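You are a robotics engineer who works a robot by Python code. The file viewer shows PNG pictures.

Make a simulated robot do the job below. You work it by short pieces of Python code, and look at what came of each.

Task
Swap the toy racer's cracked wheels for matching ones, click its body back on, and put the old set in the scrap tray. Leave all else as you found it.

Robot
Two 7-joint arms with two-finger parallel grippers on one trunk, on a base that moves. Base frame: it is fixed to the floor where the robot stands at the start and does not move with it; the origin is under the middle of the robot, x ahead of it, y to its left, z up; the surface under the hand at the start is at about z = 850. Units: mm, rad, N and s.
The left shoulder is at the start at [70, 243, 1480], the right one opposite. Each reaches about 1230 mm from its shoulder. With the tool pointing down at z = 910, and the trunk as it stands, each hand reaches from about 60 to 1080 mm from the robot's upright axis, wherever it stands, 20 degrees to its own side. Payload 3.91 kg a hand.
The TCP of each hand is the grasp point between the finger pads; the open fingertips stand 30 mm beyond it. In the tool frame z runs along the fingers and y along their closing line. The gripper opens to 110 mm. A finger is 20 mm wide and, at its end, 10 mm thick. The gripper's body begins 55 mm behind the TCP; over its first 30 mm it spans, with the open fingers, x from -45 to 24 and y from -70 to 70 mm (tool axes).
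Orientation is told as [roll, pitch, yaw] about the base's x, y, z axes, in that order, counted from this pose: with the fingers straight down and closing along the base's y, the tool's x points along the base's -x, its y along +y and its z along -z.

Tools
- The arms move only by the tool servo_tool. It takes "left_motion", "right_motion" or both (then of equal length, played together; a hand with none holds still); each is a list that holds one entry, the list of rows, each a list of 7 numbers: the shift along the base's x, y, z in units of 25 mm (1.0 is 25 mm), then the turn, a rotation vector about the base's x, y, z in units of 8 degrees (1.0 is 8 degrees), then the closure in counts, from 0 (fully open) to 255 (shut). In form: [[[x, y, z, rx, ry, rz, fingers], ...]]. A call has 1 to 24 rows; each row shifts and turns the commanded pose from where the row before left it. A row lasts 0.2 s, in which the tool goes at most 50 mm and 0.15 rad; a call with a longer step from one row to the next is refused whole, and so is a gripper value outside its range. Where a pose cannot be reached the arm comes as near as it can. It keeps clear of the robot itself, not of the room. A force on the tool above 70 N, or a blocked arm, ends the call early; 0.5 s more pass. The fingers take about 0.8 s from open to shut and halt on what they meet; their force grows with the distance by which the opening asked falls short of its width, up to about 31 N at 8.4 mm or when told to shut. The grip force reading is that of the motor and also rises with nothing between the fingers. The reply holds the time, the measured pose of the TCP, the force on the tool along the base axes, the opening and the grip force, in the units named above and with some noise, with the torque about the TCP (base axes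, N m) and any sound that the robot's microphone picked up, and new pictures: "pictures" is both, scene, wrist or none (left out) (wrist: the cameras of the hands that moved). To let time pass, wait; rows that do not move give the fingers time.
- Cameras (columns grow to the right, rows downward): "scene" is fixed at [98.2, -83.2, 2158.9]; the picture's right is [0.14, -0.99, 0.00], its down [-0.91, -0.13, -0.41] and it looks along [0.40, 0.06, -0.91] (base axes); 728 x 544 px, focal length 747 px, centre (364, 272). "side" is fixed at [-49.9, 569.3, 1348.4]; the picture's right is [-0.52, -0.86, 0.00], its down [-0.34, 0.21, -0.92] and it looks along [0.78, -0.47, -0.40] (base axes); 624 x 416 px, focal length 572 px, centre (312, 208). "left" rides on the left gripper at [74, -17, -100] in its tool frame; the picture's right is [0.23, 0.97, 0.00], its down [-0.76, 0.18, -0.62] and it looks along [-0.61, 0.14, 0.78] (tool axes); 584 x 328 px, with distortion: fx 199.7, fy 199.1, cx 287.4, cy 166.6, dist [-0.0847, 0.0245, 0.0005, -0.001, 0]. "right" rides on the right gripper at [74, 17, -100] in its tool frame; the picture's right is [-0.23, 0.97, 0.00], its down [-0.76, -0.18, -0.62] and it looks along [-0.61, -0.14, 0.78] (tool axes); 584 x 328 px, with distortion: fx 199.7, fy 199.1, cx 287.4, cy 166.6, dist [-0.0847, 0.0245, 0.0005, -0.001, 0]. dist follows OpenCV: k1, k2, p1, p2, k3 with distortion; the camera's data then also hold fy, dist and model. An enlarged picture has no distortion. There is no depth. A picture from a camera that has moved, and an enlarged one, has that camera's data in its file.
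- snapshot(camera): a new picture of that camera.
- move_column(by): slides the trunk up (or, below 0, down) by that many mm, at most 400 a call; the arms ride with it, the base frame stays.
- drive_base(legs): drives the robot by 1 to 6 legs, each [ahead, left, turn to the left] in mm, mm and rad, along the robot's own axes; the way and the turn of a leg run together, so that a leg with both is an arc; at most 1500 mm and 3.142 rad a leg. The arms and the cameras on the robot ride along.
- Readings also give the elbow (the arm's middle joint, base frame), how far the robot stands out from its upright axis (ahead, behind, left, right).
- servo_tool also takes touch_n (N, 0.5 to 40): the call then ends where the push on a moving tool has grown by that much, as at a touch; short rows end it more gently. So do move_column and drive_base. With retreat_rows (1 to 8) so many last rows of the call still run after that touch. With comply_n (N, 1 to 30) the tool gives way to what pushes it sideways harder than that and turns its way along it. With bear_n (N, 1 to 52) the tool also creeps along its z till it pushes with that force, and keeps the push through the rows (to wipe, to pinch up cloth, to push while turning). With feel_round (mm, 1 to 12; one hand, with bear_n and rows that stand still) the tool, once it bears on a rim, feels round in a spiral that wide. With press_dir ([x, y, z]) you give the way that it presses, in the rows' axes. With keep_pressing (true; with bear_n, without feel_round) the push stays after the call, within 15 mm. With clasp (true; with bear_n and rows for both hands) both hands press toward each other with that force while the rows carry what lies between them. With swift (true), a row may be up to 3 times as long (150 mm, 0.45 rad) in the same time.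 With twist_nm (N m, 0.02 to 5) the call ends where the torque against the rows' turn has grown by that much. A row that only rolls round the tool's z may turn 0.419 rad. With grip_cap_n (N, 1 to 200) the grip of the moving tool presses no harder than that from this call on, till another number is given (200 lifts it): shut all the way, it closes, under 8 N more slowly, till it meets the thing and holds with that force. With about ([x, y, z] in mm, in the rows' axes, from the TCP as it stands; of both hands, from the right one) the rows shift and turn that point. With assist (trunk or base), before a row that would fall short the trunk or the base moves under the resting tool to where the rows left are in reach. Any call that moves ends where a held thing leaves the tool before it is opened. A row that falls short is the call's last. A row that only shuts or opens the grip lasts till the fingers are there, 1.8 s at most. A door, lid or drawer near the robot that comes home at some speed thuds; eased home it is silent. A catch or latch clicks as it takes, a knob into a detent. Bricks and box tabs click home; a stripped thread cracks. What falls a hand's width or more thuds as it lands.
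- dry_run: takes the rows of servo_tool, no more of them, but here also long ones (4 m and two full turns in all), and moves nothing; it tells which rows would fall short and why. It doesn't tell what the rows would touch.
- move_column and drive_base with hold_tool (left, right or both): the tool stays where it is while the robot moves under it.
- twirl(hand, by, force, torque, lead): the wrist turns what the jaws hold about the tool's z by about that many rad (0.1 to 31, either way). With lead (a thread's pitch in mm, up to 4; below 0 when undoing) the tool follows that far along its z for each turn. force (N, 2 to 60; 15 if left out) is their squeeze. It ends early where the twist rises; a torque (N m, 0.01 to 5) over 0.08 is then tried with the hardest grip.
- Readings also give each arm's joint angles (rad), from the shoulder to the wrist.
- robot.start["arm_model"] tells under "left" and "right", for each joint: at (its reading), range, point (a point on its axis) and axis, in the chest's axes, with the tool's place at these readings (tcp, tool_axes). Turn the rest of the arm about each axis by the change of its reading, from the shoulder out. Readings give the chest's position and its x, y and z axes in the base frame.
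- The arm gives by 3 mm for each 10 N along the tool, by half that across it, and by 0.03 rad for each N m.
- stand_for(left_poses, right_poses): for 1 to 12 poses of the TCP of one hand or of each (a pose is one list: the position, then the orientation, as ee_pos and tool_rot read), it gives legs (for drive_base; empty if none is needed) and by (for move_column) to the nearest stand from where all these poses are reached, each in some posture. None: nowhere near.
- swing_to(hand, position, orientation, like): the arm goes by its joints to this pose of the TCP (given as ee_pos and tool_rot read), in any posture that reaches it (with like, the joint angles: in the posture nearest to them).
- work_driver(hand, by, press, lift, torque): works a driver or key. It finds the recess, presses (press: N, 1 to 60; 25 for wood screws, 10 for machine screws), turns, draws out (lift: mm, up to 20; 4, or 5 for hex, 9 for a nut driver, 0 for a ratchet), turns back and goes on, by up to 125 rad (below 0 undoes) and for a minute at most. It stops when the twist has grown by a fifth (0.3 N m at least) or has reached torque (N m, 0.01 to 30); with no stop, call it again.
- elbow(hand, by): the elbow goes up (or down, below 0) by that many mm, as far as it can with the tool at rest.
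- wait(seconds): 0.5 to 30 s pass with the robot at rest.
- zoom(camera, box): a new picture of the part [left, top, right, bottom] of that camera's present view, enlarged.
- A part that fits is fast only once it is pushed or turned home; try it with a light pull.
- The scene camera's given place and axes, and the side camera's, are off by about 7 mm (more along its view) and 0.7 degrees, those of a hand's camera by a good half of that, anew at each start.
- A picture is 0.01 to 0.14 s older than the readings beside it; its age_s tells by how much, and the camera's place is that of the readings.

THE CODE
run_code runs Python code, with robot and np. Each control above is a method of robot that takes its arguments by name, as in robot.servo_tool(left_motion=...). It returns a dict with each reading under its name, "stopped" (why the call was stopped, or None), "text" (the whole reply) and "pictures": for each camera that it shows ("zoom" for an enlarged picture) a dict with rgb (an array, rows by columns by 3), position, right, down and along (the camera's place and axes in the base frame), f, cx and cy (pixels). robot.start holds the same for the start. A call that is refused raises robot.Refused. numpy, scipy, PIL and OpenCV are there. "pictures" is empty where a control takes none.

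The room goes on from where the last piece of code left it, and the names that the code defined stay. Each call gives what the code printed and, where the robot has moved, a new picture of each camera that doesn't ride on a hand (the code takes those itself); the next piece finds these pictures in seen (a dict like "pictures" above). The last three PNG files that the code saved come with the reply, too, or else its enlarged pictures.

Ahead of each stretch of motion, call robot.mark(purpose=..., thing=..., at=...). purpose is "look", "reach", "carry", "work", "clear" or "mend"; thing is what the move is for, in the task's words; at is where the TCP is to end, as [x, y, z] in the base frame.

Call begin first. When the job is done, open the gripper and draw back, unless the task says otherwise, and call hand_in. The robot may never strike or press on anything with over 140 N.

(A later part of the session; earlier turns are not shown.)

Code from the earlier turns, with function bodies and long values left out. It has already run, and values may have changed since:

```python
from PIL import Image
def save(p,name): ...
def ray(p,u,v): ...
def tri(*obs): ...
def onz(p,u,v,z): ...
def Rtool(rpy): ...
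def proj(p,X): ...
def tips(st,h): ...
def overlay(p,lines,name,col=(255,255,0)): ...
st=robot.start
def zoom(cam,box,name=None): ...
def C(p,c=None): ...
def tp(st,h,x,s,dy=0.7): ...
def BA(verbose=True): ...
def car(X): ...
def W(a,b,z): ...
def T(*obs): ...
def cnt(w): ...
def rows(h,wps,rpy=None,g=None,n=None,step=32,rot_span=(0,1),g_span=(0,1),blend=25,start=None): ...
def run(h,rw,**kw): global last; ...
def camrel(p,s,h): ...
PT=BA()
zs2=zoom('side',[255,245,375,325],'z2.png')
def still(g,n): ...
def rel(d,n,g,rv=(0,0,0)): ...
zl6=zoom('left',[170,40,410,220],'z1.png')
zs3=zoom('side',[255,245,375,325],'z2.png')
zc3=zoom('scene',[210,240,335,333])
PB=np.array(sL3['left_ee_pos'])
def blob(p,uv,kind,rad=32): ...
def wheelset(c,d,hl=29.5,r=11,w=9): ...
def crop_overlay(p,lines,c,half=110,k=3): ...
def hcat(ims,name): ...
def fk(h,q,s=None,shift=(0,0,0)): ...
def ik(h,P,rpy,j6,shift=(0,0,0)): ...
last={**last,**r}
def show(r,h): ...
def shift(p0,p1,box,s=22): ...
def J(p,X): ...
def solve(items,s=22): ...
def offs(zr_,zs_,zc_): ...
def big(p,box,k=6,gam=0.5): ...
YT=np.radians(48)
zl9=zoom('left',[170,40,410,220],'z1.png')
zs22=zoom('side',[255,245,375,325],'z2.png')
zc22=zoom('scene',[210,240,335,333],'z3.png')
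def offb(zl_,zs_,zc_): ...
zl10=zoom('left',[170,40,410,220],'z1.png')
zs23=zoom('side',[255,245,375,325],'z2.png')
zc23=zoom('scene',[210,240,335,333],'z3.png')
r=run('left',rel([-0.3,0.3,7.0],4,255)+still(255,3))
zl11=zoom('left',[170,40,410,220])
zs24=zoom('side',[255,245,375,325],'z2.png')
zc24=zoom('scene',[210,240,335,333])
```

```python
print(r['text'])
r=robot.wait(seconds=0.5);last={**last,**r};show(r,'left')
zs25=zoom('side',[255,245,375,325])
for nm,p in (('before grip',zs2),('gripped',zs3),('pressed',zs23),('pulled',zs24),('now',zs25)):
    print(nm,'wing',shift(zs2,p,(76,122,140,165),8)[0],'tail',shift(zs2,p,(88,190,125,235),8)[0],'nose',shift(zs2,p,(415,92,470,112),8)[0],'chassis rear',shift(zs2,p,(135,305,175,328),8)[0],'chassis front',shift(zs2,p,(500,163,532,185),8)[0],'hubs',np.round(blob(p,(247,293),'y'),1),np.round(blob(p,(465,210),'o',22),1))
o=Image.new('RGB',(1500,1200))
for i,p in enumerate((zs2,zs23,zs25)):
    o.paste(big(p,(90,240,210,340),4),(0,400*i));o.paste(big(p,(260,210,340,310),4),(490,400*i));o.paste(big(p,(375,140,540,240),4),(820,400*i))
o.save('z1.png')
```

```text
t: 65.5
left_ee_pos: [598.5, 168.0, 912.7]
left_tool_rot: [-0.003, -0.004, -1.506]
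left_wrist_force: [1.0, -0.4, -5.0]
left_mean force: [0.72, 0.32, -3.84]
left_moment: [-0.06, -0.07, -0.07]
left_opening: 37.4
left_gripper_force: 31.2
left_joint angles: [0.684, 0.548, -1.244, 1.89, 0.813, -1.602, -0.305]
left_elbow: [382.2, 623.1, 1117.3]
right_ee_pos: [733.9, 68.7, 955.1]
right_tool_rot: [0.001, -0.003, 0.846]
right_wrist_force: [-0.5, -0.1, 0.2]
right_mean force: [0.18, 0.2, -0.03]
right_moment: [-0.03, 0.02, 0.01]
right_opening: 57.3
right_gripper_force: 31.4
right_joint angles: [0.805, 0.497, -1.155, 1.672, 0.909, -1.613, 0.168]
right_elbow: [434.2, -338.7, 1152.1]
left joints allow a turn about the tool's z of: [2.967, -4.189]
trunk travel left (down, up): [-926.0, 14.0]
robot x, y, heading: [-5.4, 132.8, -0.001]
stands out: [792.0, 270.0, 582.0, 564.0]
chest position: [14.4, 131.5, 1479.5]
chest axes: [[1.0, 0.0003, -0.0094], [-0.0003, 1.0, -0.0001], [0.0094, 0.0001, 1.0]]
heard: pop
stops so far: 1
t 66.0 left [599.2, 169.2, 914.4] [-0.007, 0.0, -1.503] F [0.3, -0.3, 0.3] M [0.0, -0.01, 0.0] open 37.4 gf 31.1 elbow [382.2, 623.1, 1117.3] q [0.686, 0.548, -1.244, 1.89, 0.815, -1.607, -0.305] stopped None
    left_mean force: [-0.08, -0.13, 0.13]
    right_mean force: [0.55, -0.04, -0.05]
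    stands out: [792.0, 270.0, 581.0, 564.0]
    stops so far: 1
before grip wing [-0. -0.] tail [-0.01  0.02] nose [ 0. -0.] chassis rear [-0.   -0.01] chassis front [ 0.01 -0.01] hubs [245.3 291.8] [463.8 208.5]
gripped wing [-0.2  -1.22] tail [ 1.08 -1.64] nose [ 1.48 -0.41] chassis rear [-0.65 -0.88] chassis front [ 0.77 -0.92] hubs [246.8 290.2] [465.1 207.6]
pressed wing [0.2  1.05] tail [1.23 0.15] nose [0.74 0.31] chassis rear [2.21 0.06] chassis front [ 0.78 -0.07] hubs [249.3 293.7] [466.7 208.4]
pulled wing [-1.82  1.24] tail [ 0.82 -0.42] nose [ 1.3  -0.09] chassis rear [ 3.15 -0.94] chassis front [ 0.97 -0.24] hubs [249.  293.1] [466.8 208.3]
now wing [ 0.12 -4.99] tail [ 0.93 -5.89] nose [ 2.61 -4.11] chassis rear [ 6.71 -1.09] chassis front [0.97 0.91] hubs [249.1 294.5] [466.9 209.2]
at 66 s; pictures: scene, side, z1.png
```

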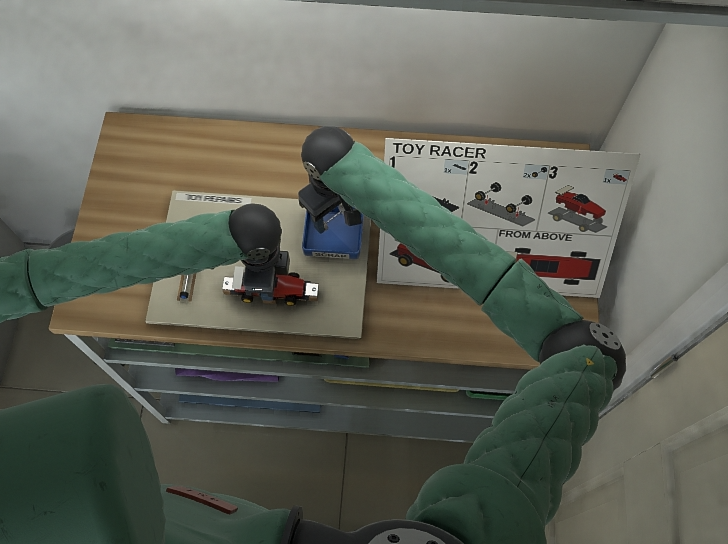

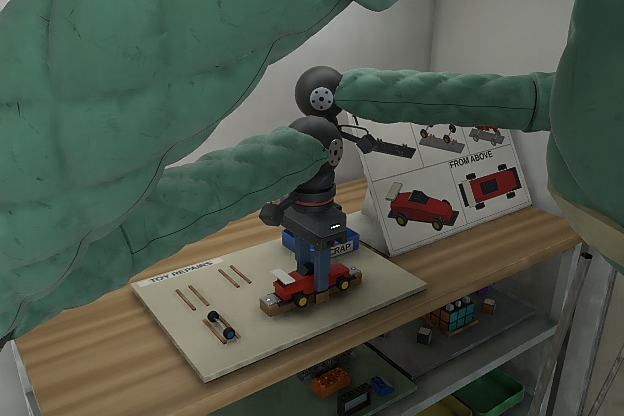

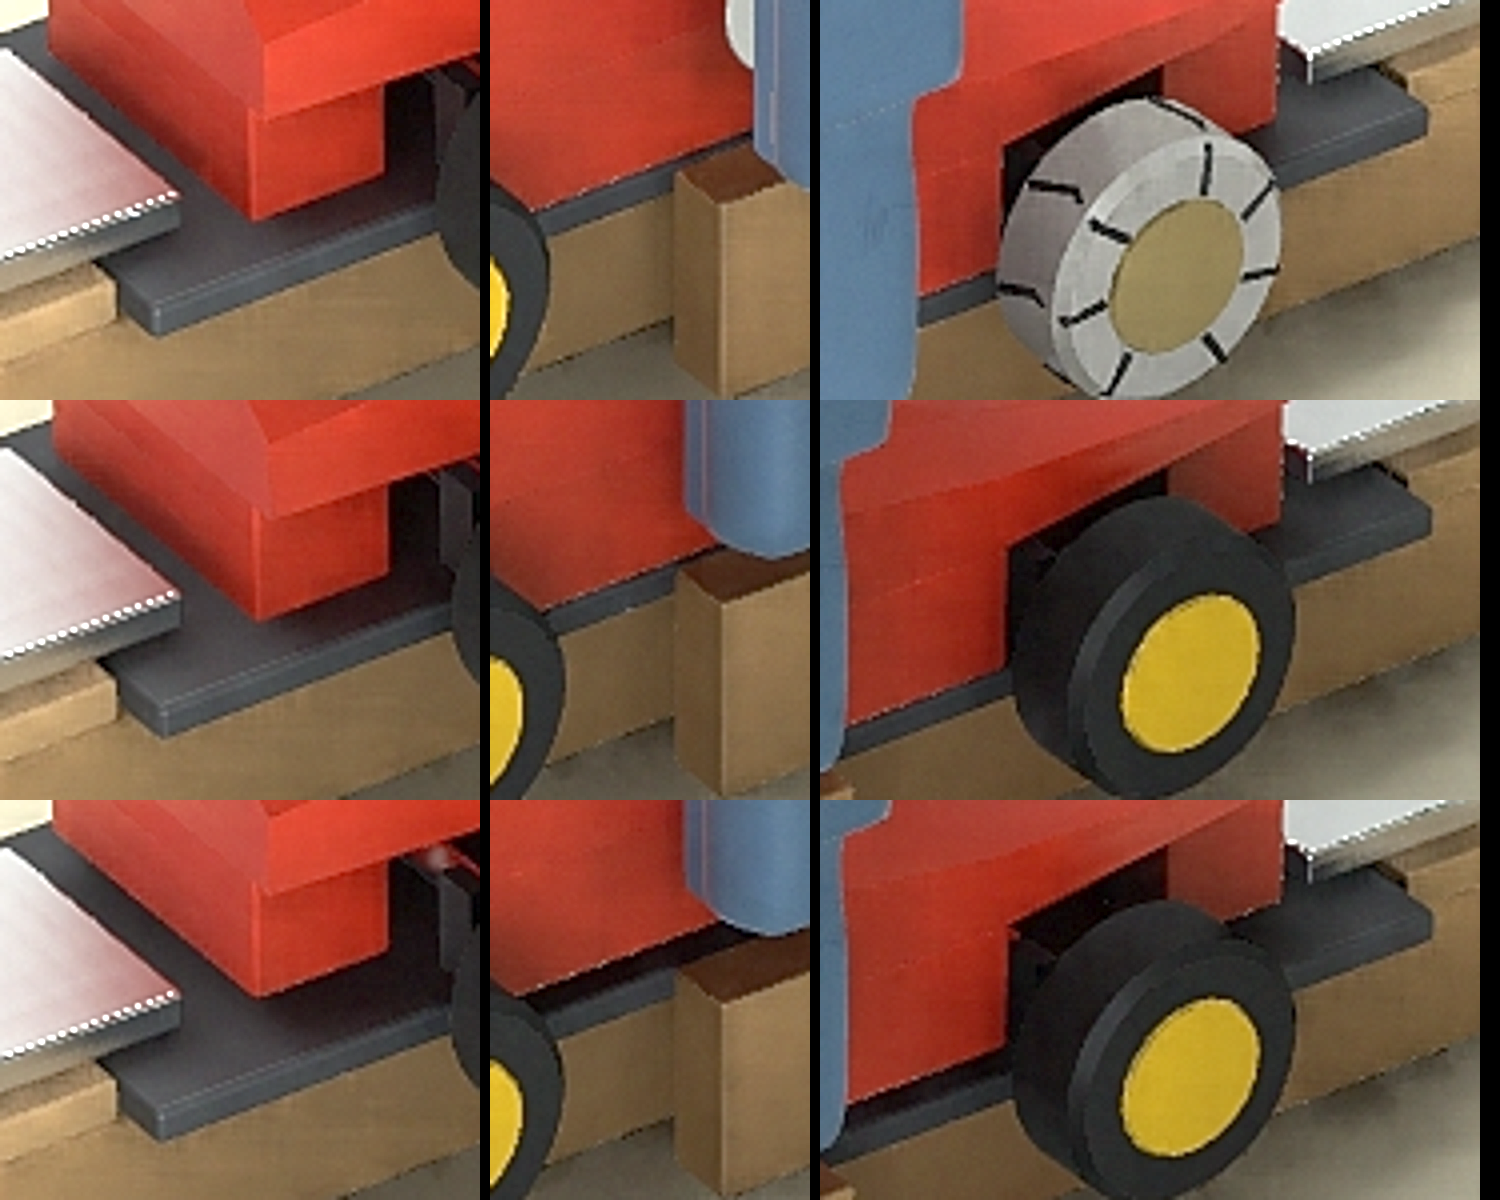

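```python
robot.mark(purpose='mend',thing="toy racer's body",at=(PB+[0,0,11]).tolist())
r=run('left',rel([0,0,9],3,255))
robot.mark(purpose='work',thing="toy racer's body",at=PB.tolist())
r=run('left',rel([0,0,-7],3,255)+rel([0,0,-10.5],7,255),touch_n=22);sL9=dict(last)
zl12=zoom('left',[170,40,410,220])
zs26=zoom('side',[255,245,375,325],'z2.png')
zc26=zoom('scene',[210,240,335,333])
d=offb(zl12,zs26,zc26)
```

```text
t 66.9 left [599.1, 168.4, 924.5] [-0.005, -0.002, -1.505] F [-0.2, -0.2, 0.8] M [-0.02, 0.01, 0.04] open 37.4 gf 30.9 elbow [386.3, 624.2, 1120.8] q [0.691, 0.55, -1.239, 1.904, 0.824, -1.62, -0.3] stopped None
    left joints allow a turn about the tool's z of: [2.967, -4.189]
    stands out: [792.0, 270.0, 583.0, 564.0]
    stops so far: 1
t 69.2 left [598.8, 168.7, 912.9] [-0.003, -0.003, -1.505] F [-0.8, 2.4, 17.0] M [-0.02, -0.02, 0.06] open 37.4 gf 30.8 elbow [384.3, 623.6, 1116.0] q [0.682, 0.546, -1.244, 1.885, 0.812, -1.6, -0.309] stopped None
    left joints allow a turn about the tool's z of: [2.967, -4.189]
    stands out: [791.0, 270.0, 581.0, 563.0]
    heard: snap
    stops so far: 1
side (78, 122, 170, 170) [0.17 3.47] 0.84
scene (140, 150, 175, 200) [-2.52  2.6 ] 0.97
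left (518, 58, 555, 90) [0.84 2.25] 0.99
resid [-0.53 -0.38  0.32  0.15  0.48  0.26]
offset from seated [-0.85  0.59 -0.42]
at 69 s; pictures: scene, side, z2.png
```

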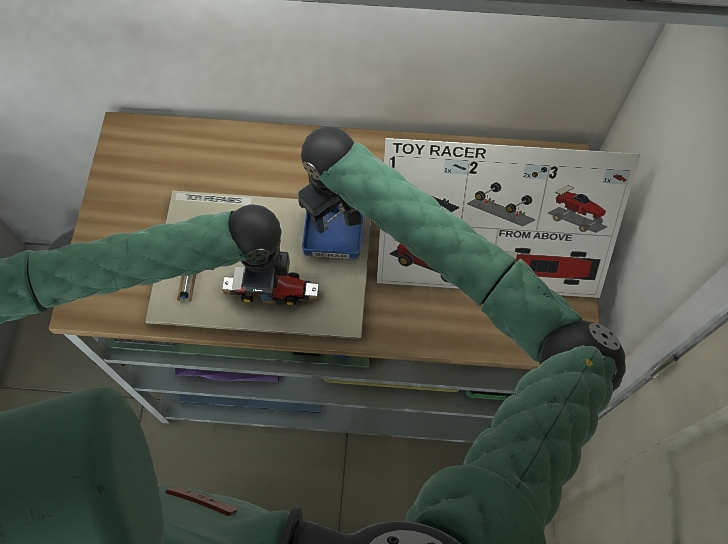

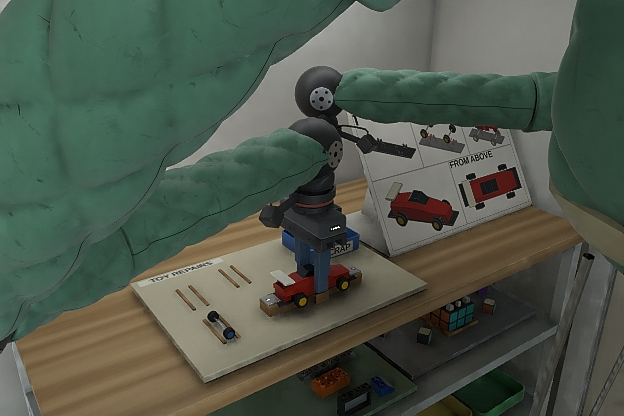

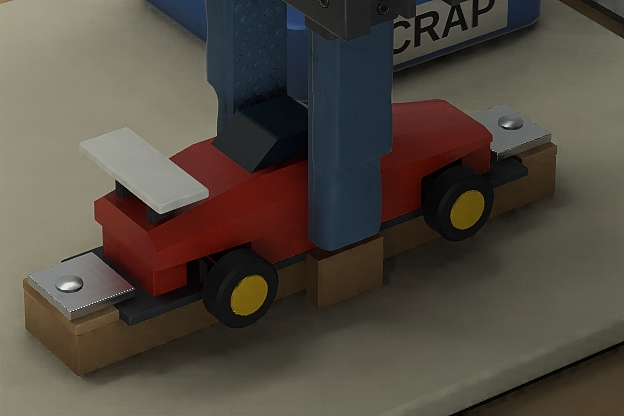

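```python
r=run('left',rel([0,0,6.0],3,255)+rel([0,0,1.2],2,255)+still(255,4));sL10=dict(last)
zs27=zoom('side',[255,245,375,325],'z2.png')
def chk(nm,p): print(nm,'wing',shift(zs2,p,(76,122,140,165),8)[0],'tail',shift(zs2,p,(88,190,125,235),8)[0],'nose',shift(zs2,p,(415,92,470,112),8)[0])
chk('pressed',zs26);chk('now',zs27)
```

```text
t 71.1 left [599.0, 168.5, 913.3] [-0.005, -0.002, -1.505] F [-0.3, -1.2, -1.7] M [-0.02, 0.0, -0.03] open 37.4 gf 31.1 elbow [383.9, 624.7, 1115.4] q [0.684, 0.546, -1.244, 1.888, 0.813, -1.604, -0.307] stopped None
    left_mean force: [-0.14, 0.36, -1.59]
    right_mean force: [0.01, 0.15, -0.16]
    left joints allow a turn about the tool's z of: [2.967, -4.189]
    stands out: [792.0, 270.0, 581.0, 564.0]
    stops so far: 1
pressed wing [-0.04  2.23] tail [0.75 1.42] nose [0.3  1.19]
now wing [-1.37  1.04] tail [ 0.84 -0.28] nose [0.8  0.23]
at 71 s; pictures: scene, side, z2.png
```

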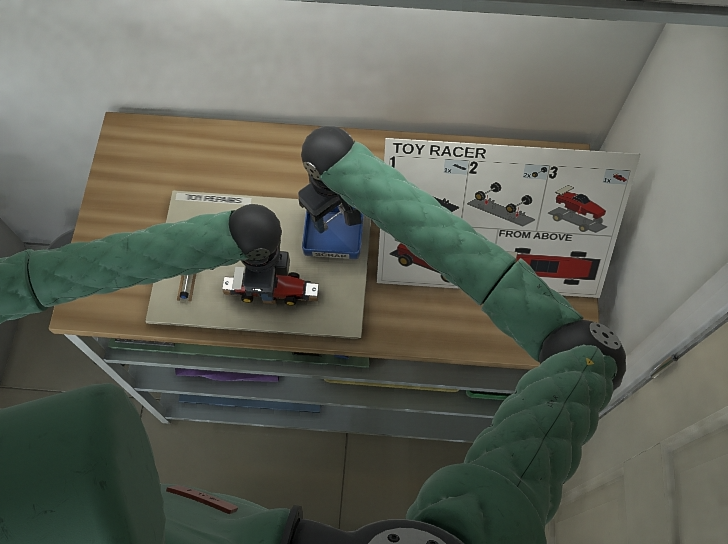

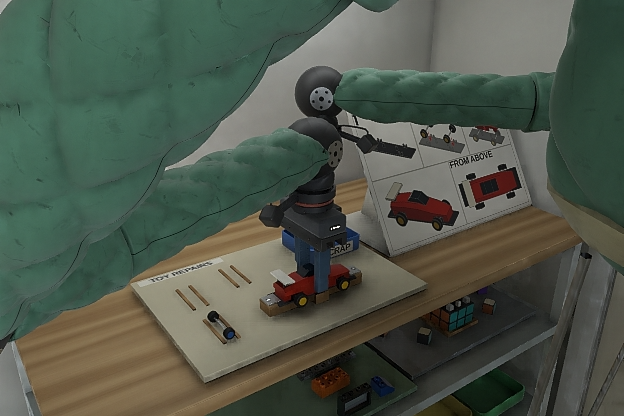

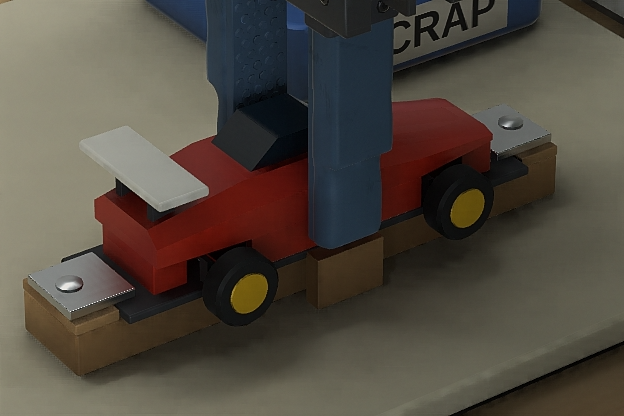

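```python
E=[610,330,1030]
robot.mark(purpose='clear',thing="toy racer's body",at=E)
r=run('left',still(cnt(62),1))
if 'pop' not in r['text']:
    P0=np.array(last['left_ee_pos'])
    r=run('left',rows('left',[P0+[0,0,75],E],g=0,g_span=(0.35,1),blend=35))
zs28=zoom('side',[255,245,375,325],'z2.png');chk('released',zs28)
zc28=zoom('scene',[210,240,335,333],'z1.png')
```

```text
t 71.9 left [598.1, 168.5, 913.3] [-0.006, -0.003, -1.504] F [0.3, 0.2, 0.6] M [0.02, -0.02, -0.02] open 62.1 gf 0.0 elbow [379.5, 624.1, 1116.0] q [0.684, 0.546, -1.243, 1.888, 0.815, -1.606, -0.307] stopped None
    left_mean force: [-0.15, 0.18, -0.62]
    right_mean force: [0.05, -0.28, 0.21]
    left joints allow a turn about the tool's z of: [2.967, -4.189]
    stands out: [792.0, 270.0, 581.0, 564.0]
    stops so far: 1
t 74.9 left [610.1, 328.7, 1030.6] [-0.005, -0.004, -1.507] F [-0.1, -0.1, -0.1] M [0.0, 0.02, -0.02] open 109.9 gf 0.1 elbow [337.6, 755.2, 1203.8] q [0.728, 0.841, -1.089, 2.082, 1.014, -1.649, -0.424] stopped None
    left joints allow a turn about the tool's z of: [2.618, -3.665]
    stands out: [792.0, 270.0, 718.0, 563.0]
    stops so far: 1
released wing [1.46 1.35] tail [1.01 0.86] nose [1.51 0.98]
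at 75 s; pictures: scene, side, z2.png, z1.png
```

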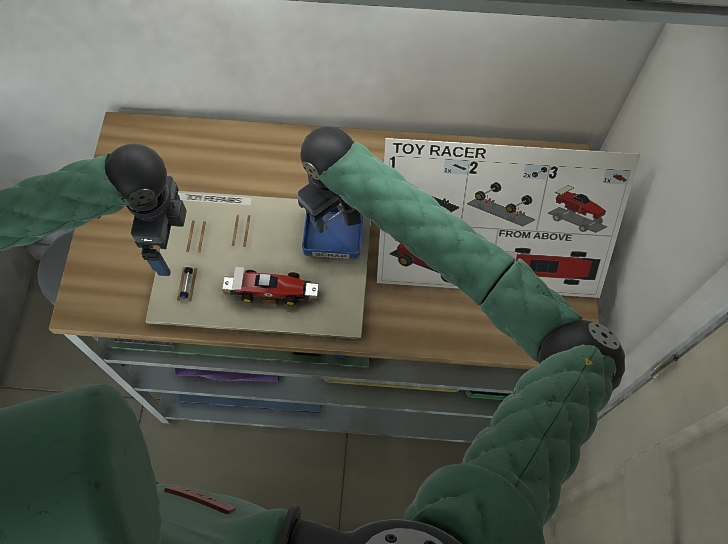

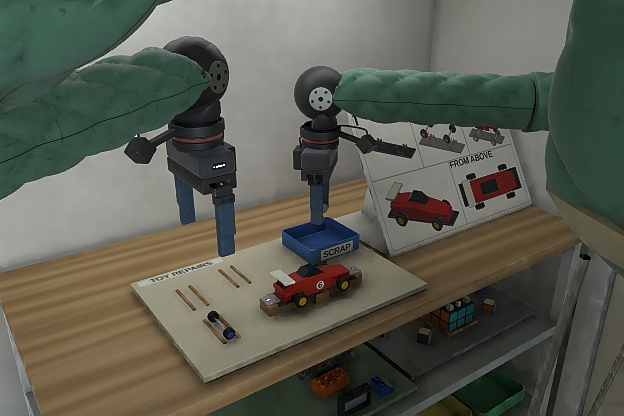

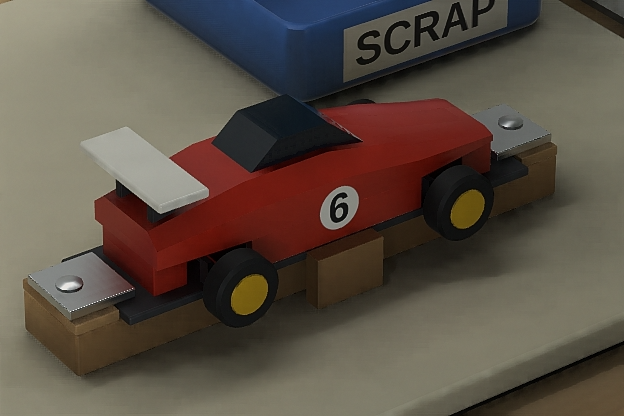

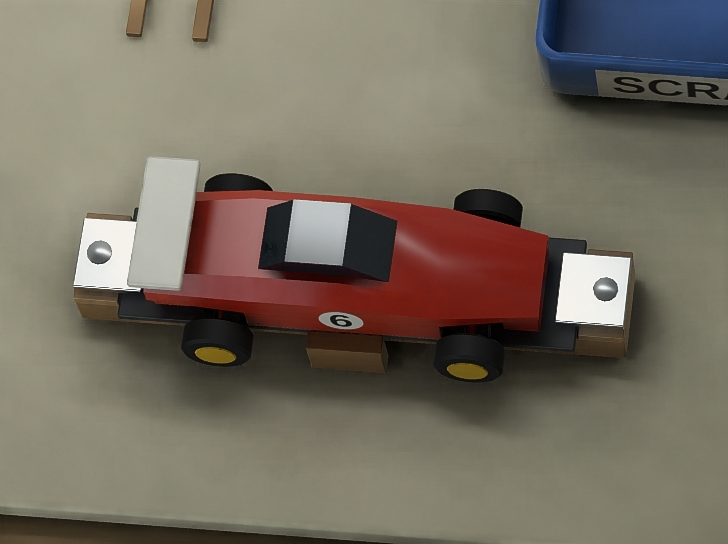

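```python
robot.mark(purpose='carry',thing="old set",at=[730,69.6,900])
r=run('right',rows('right',[[730,69.6,907]],n=5,start=[734.4,68.4,954.9]))
r=run('right',rel([0,0,-10],5,255),touch_n=2.5)
zr17=zoom('right',[150,30,440,220],'z1.png')
zs29=zoom('side',[260,195,380,275],'z2.png')
```

```text
t 76.3 right [729.8, 70.2, 906.7] [0.001, -0.001, 0.846] F [-0.2, 0.0, -0.4] M [-0.05, -0.01, 0.04] open 57.3 gf 30.8 elbow [423.5, -330.8, 1132.7] q [0.766, 0.483, -1.175, 1.614, 0.871, -1.552, 0.145] stopped None
    right joints allow a turn about the tool's z of: [3.491, -3.316]
    stands out: [788.0, 270.0, 718.0, 556.0]
    stops so far: 1
t 77.7 right [730.9, 69.7, 902.4] [0.001, -0.001, 0.846] F [0.3, 0.5, -0.1] M [0.01, -0.01, -0.01] open 57.3 gf 31.3 elbow [421.9, -333.2, 1135.0] q [0.763, 0.482, -1.176, 1.607, 0.867, -1.546, 0.141] stopped stopped in row 4 (right hand): the force on the tool changed by as much as was asked; the commanded pose now lies on the row's line, as far along as the tool got
    right joints allow a turn about the tool's z of: [3.491, -3.316]
    stands out: [789.0, 270.0, 718.0, 555.0]
    stops so far: 1
    stopped in row 4 (right hand): the force on the tool changed by as much as was asked; the commanded pose now lies on the row's line, as far along as the tool got
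at 78 s; pictures: scene, side, z1.png, z2.png
```

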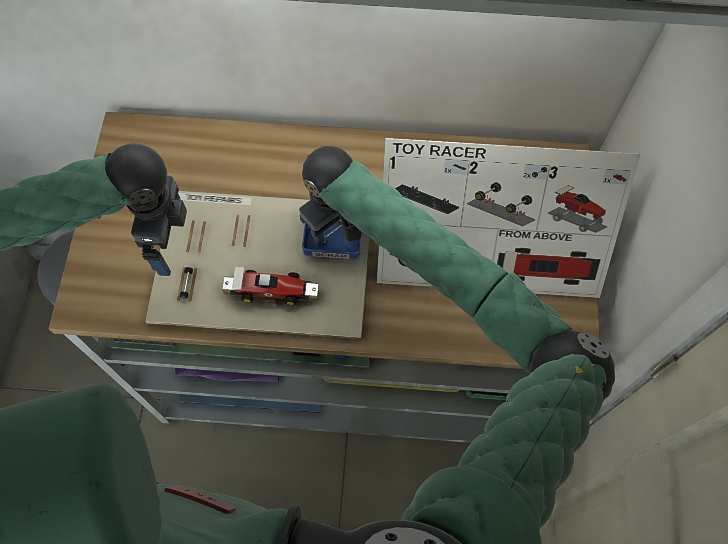

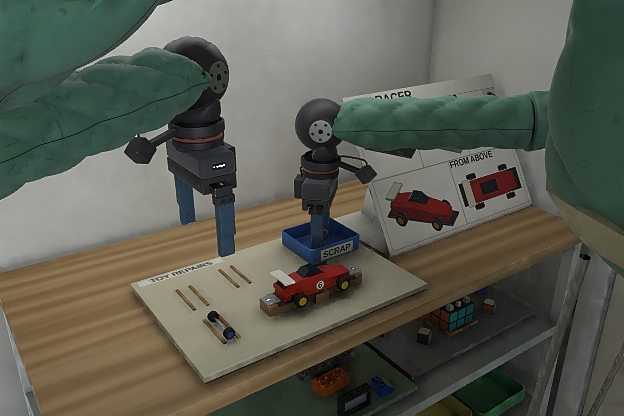

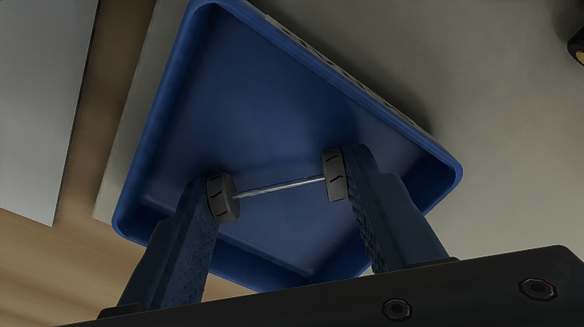

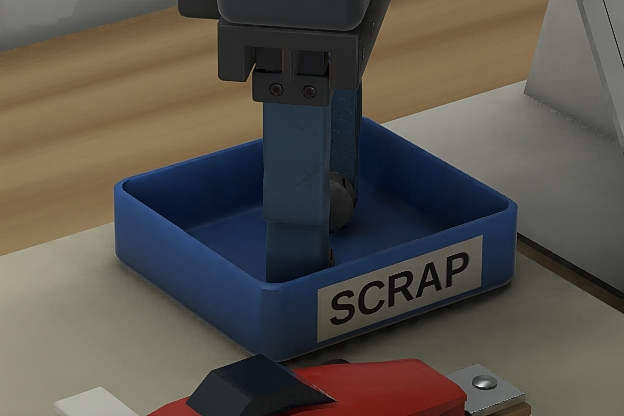

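```python
E=np.array([715,130,1025.])
el=[ik('right',E,[0,0,YT],j)[1] for j in(-1.75,-1.65,-1.55)];print(el)
assert min(e[1] for e in el)>-385
robot.mark(purpose='clear',thing="old set",at=E.tolist())
r=run('right',still(cnt(67),1))
P0=np.array(last['right_ee_pos'])
r=run('right',rows('right',[P0+[0,0,75],E],g=0,g_span=(0.45,1),step=24,blend=30))
zs30=zoom('side',[255,200,385,320],'z2.png')
zr18=zoom('right',[130,0,420,190],'z1.png')
a=np.asarray(st['pictures']['side']['rgb']);b=robot.snapshot(camera='side')['pictures']['side']['rgb']
hcat([Image.fromarray(a[170:390,120:560]).resize((880,440)),Image.fromarray(b[170:390,120:560]).resize((880,440))],'z3.png')
```

```text
[array([ 458.72, -294.79, 1148.27]), array([ 485.24, -314.28, 1194.81]), array([ 508.71, -325.32, 1241.73])]
t 78.4 right [731.9, 70.4, 901.9] [-0.001, 0.002, 0.838] F [-0.1, 0.4, 0.8] M [0.0, 0.01, 0.03] open 67.2 gf 0.0 elbow [425.4, -327.9, 1133.0] q [0.763, 0.48, -1.175, 1.607, 0.866, -1.548, 0.15] stopped None
    left_mean force: [-0.02, 0.19, 0.08]
    right_mean force: [0.09, 0.14, 0.31]
    right joints allow a turn about the tool's z of: [3.491, -3.316]
    stands out: [788.0, 270.0, 718.0, 554.0]
    stops so far: 1
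t 80.7 right [713.3, 129.0, 1024.5] [-0.003, 0.0, 0.838] F [-0.1, 0.5, 0.0] M [-0.02, 0.02, -0.02] open 109.8 gf 0.1 elbow [457.7, -304.9, 1154.8] q [0.841, 0.426, -1.131, 1.752, 0.923, -1.744, 0.279] stopped None
    right joints allow a turn about the tool's z of: [2.967, -3.491]
    stands out: [772.0, 270.0, 718.0, 522.0]
    stops so far: 1
at 81 s; pictures: scene, side, z2.png, z1.png, z3.png
```

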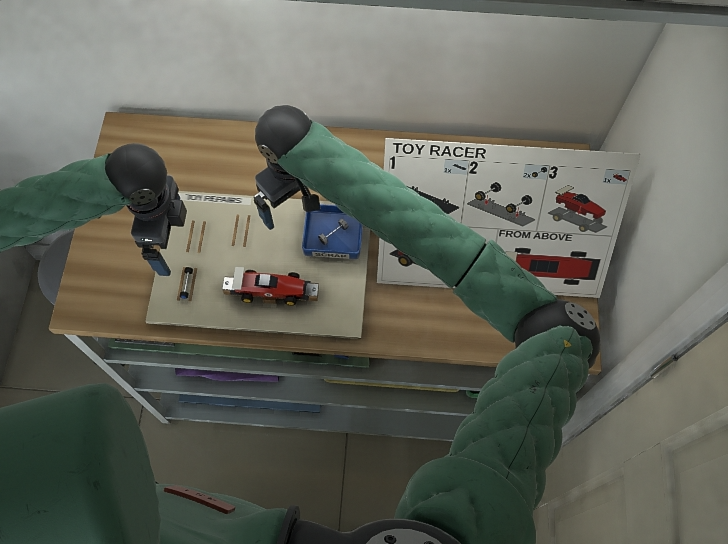

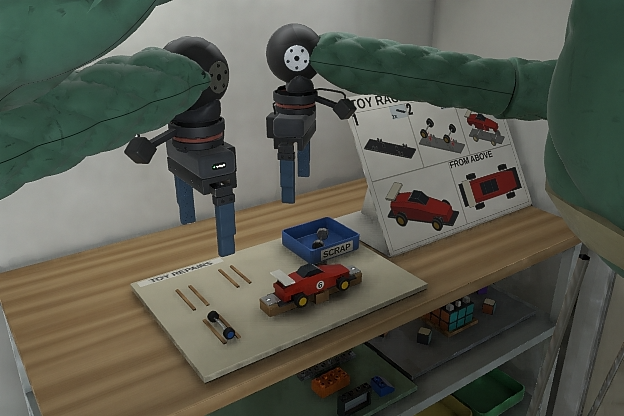

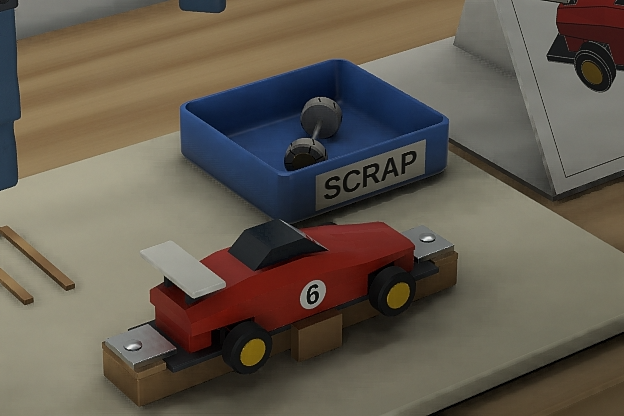

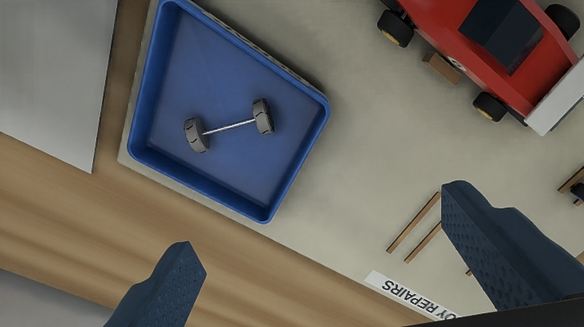

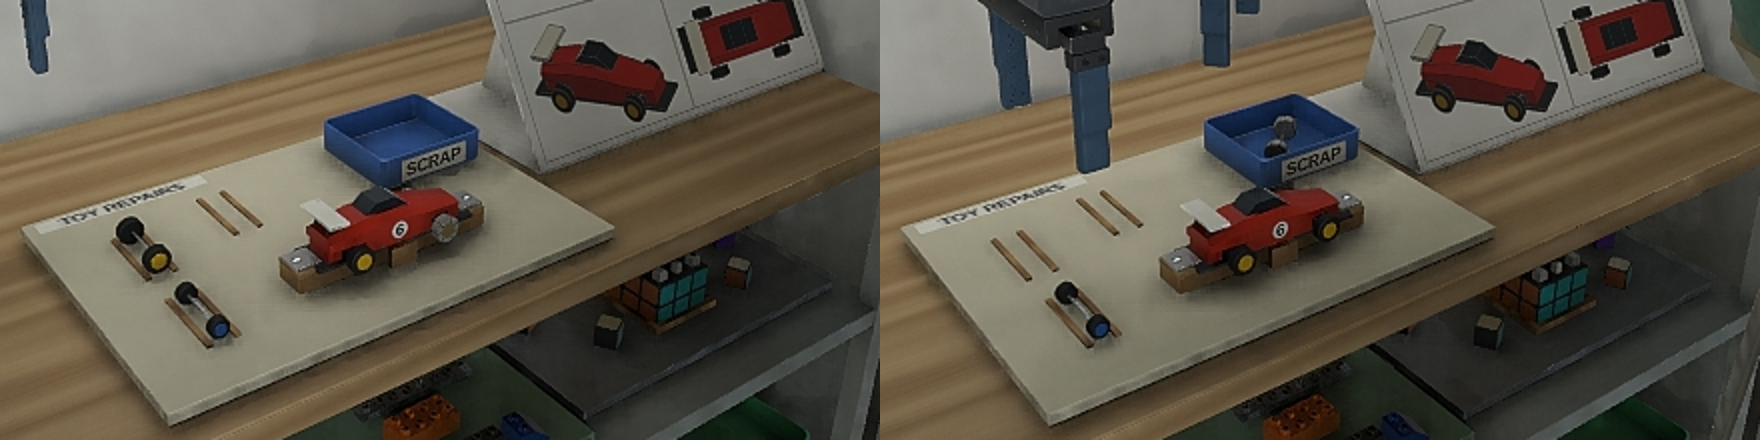

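Request:
hand_in()

```text
Handed in.
```

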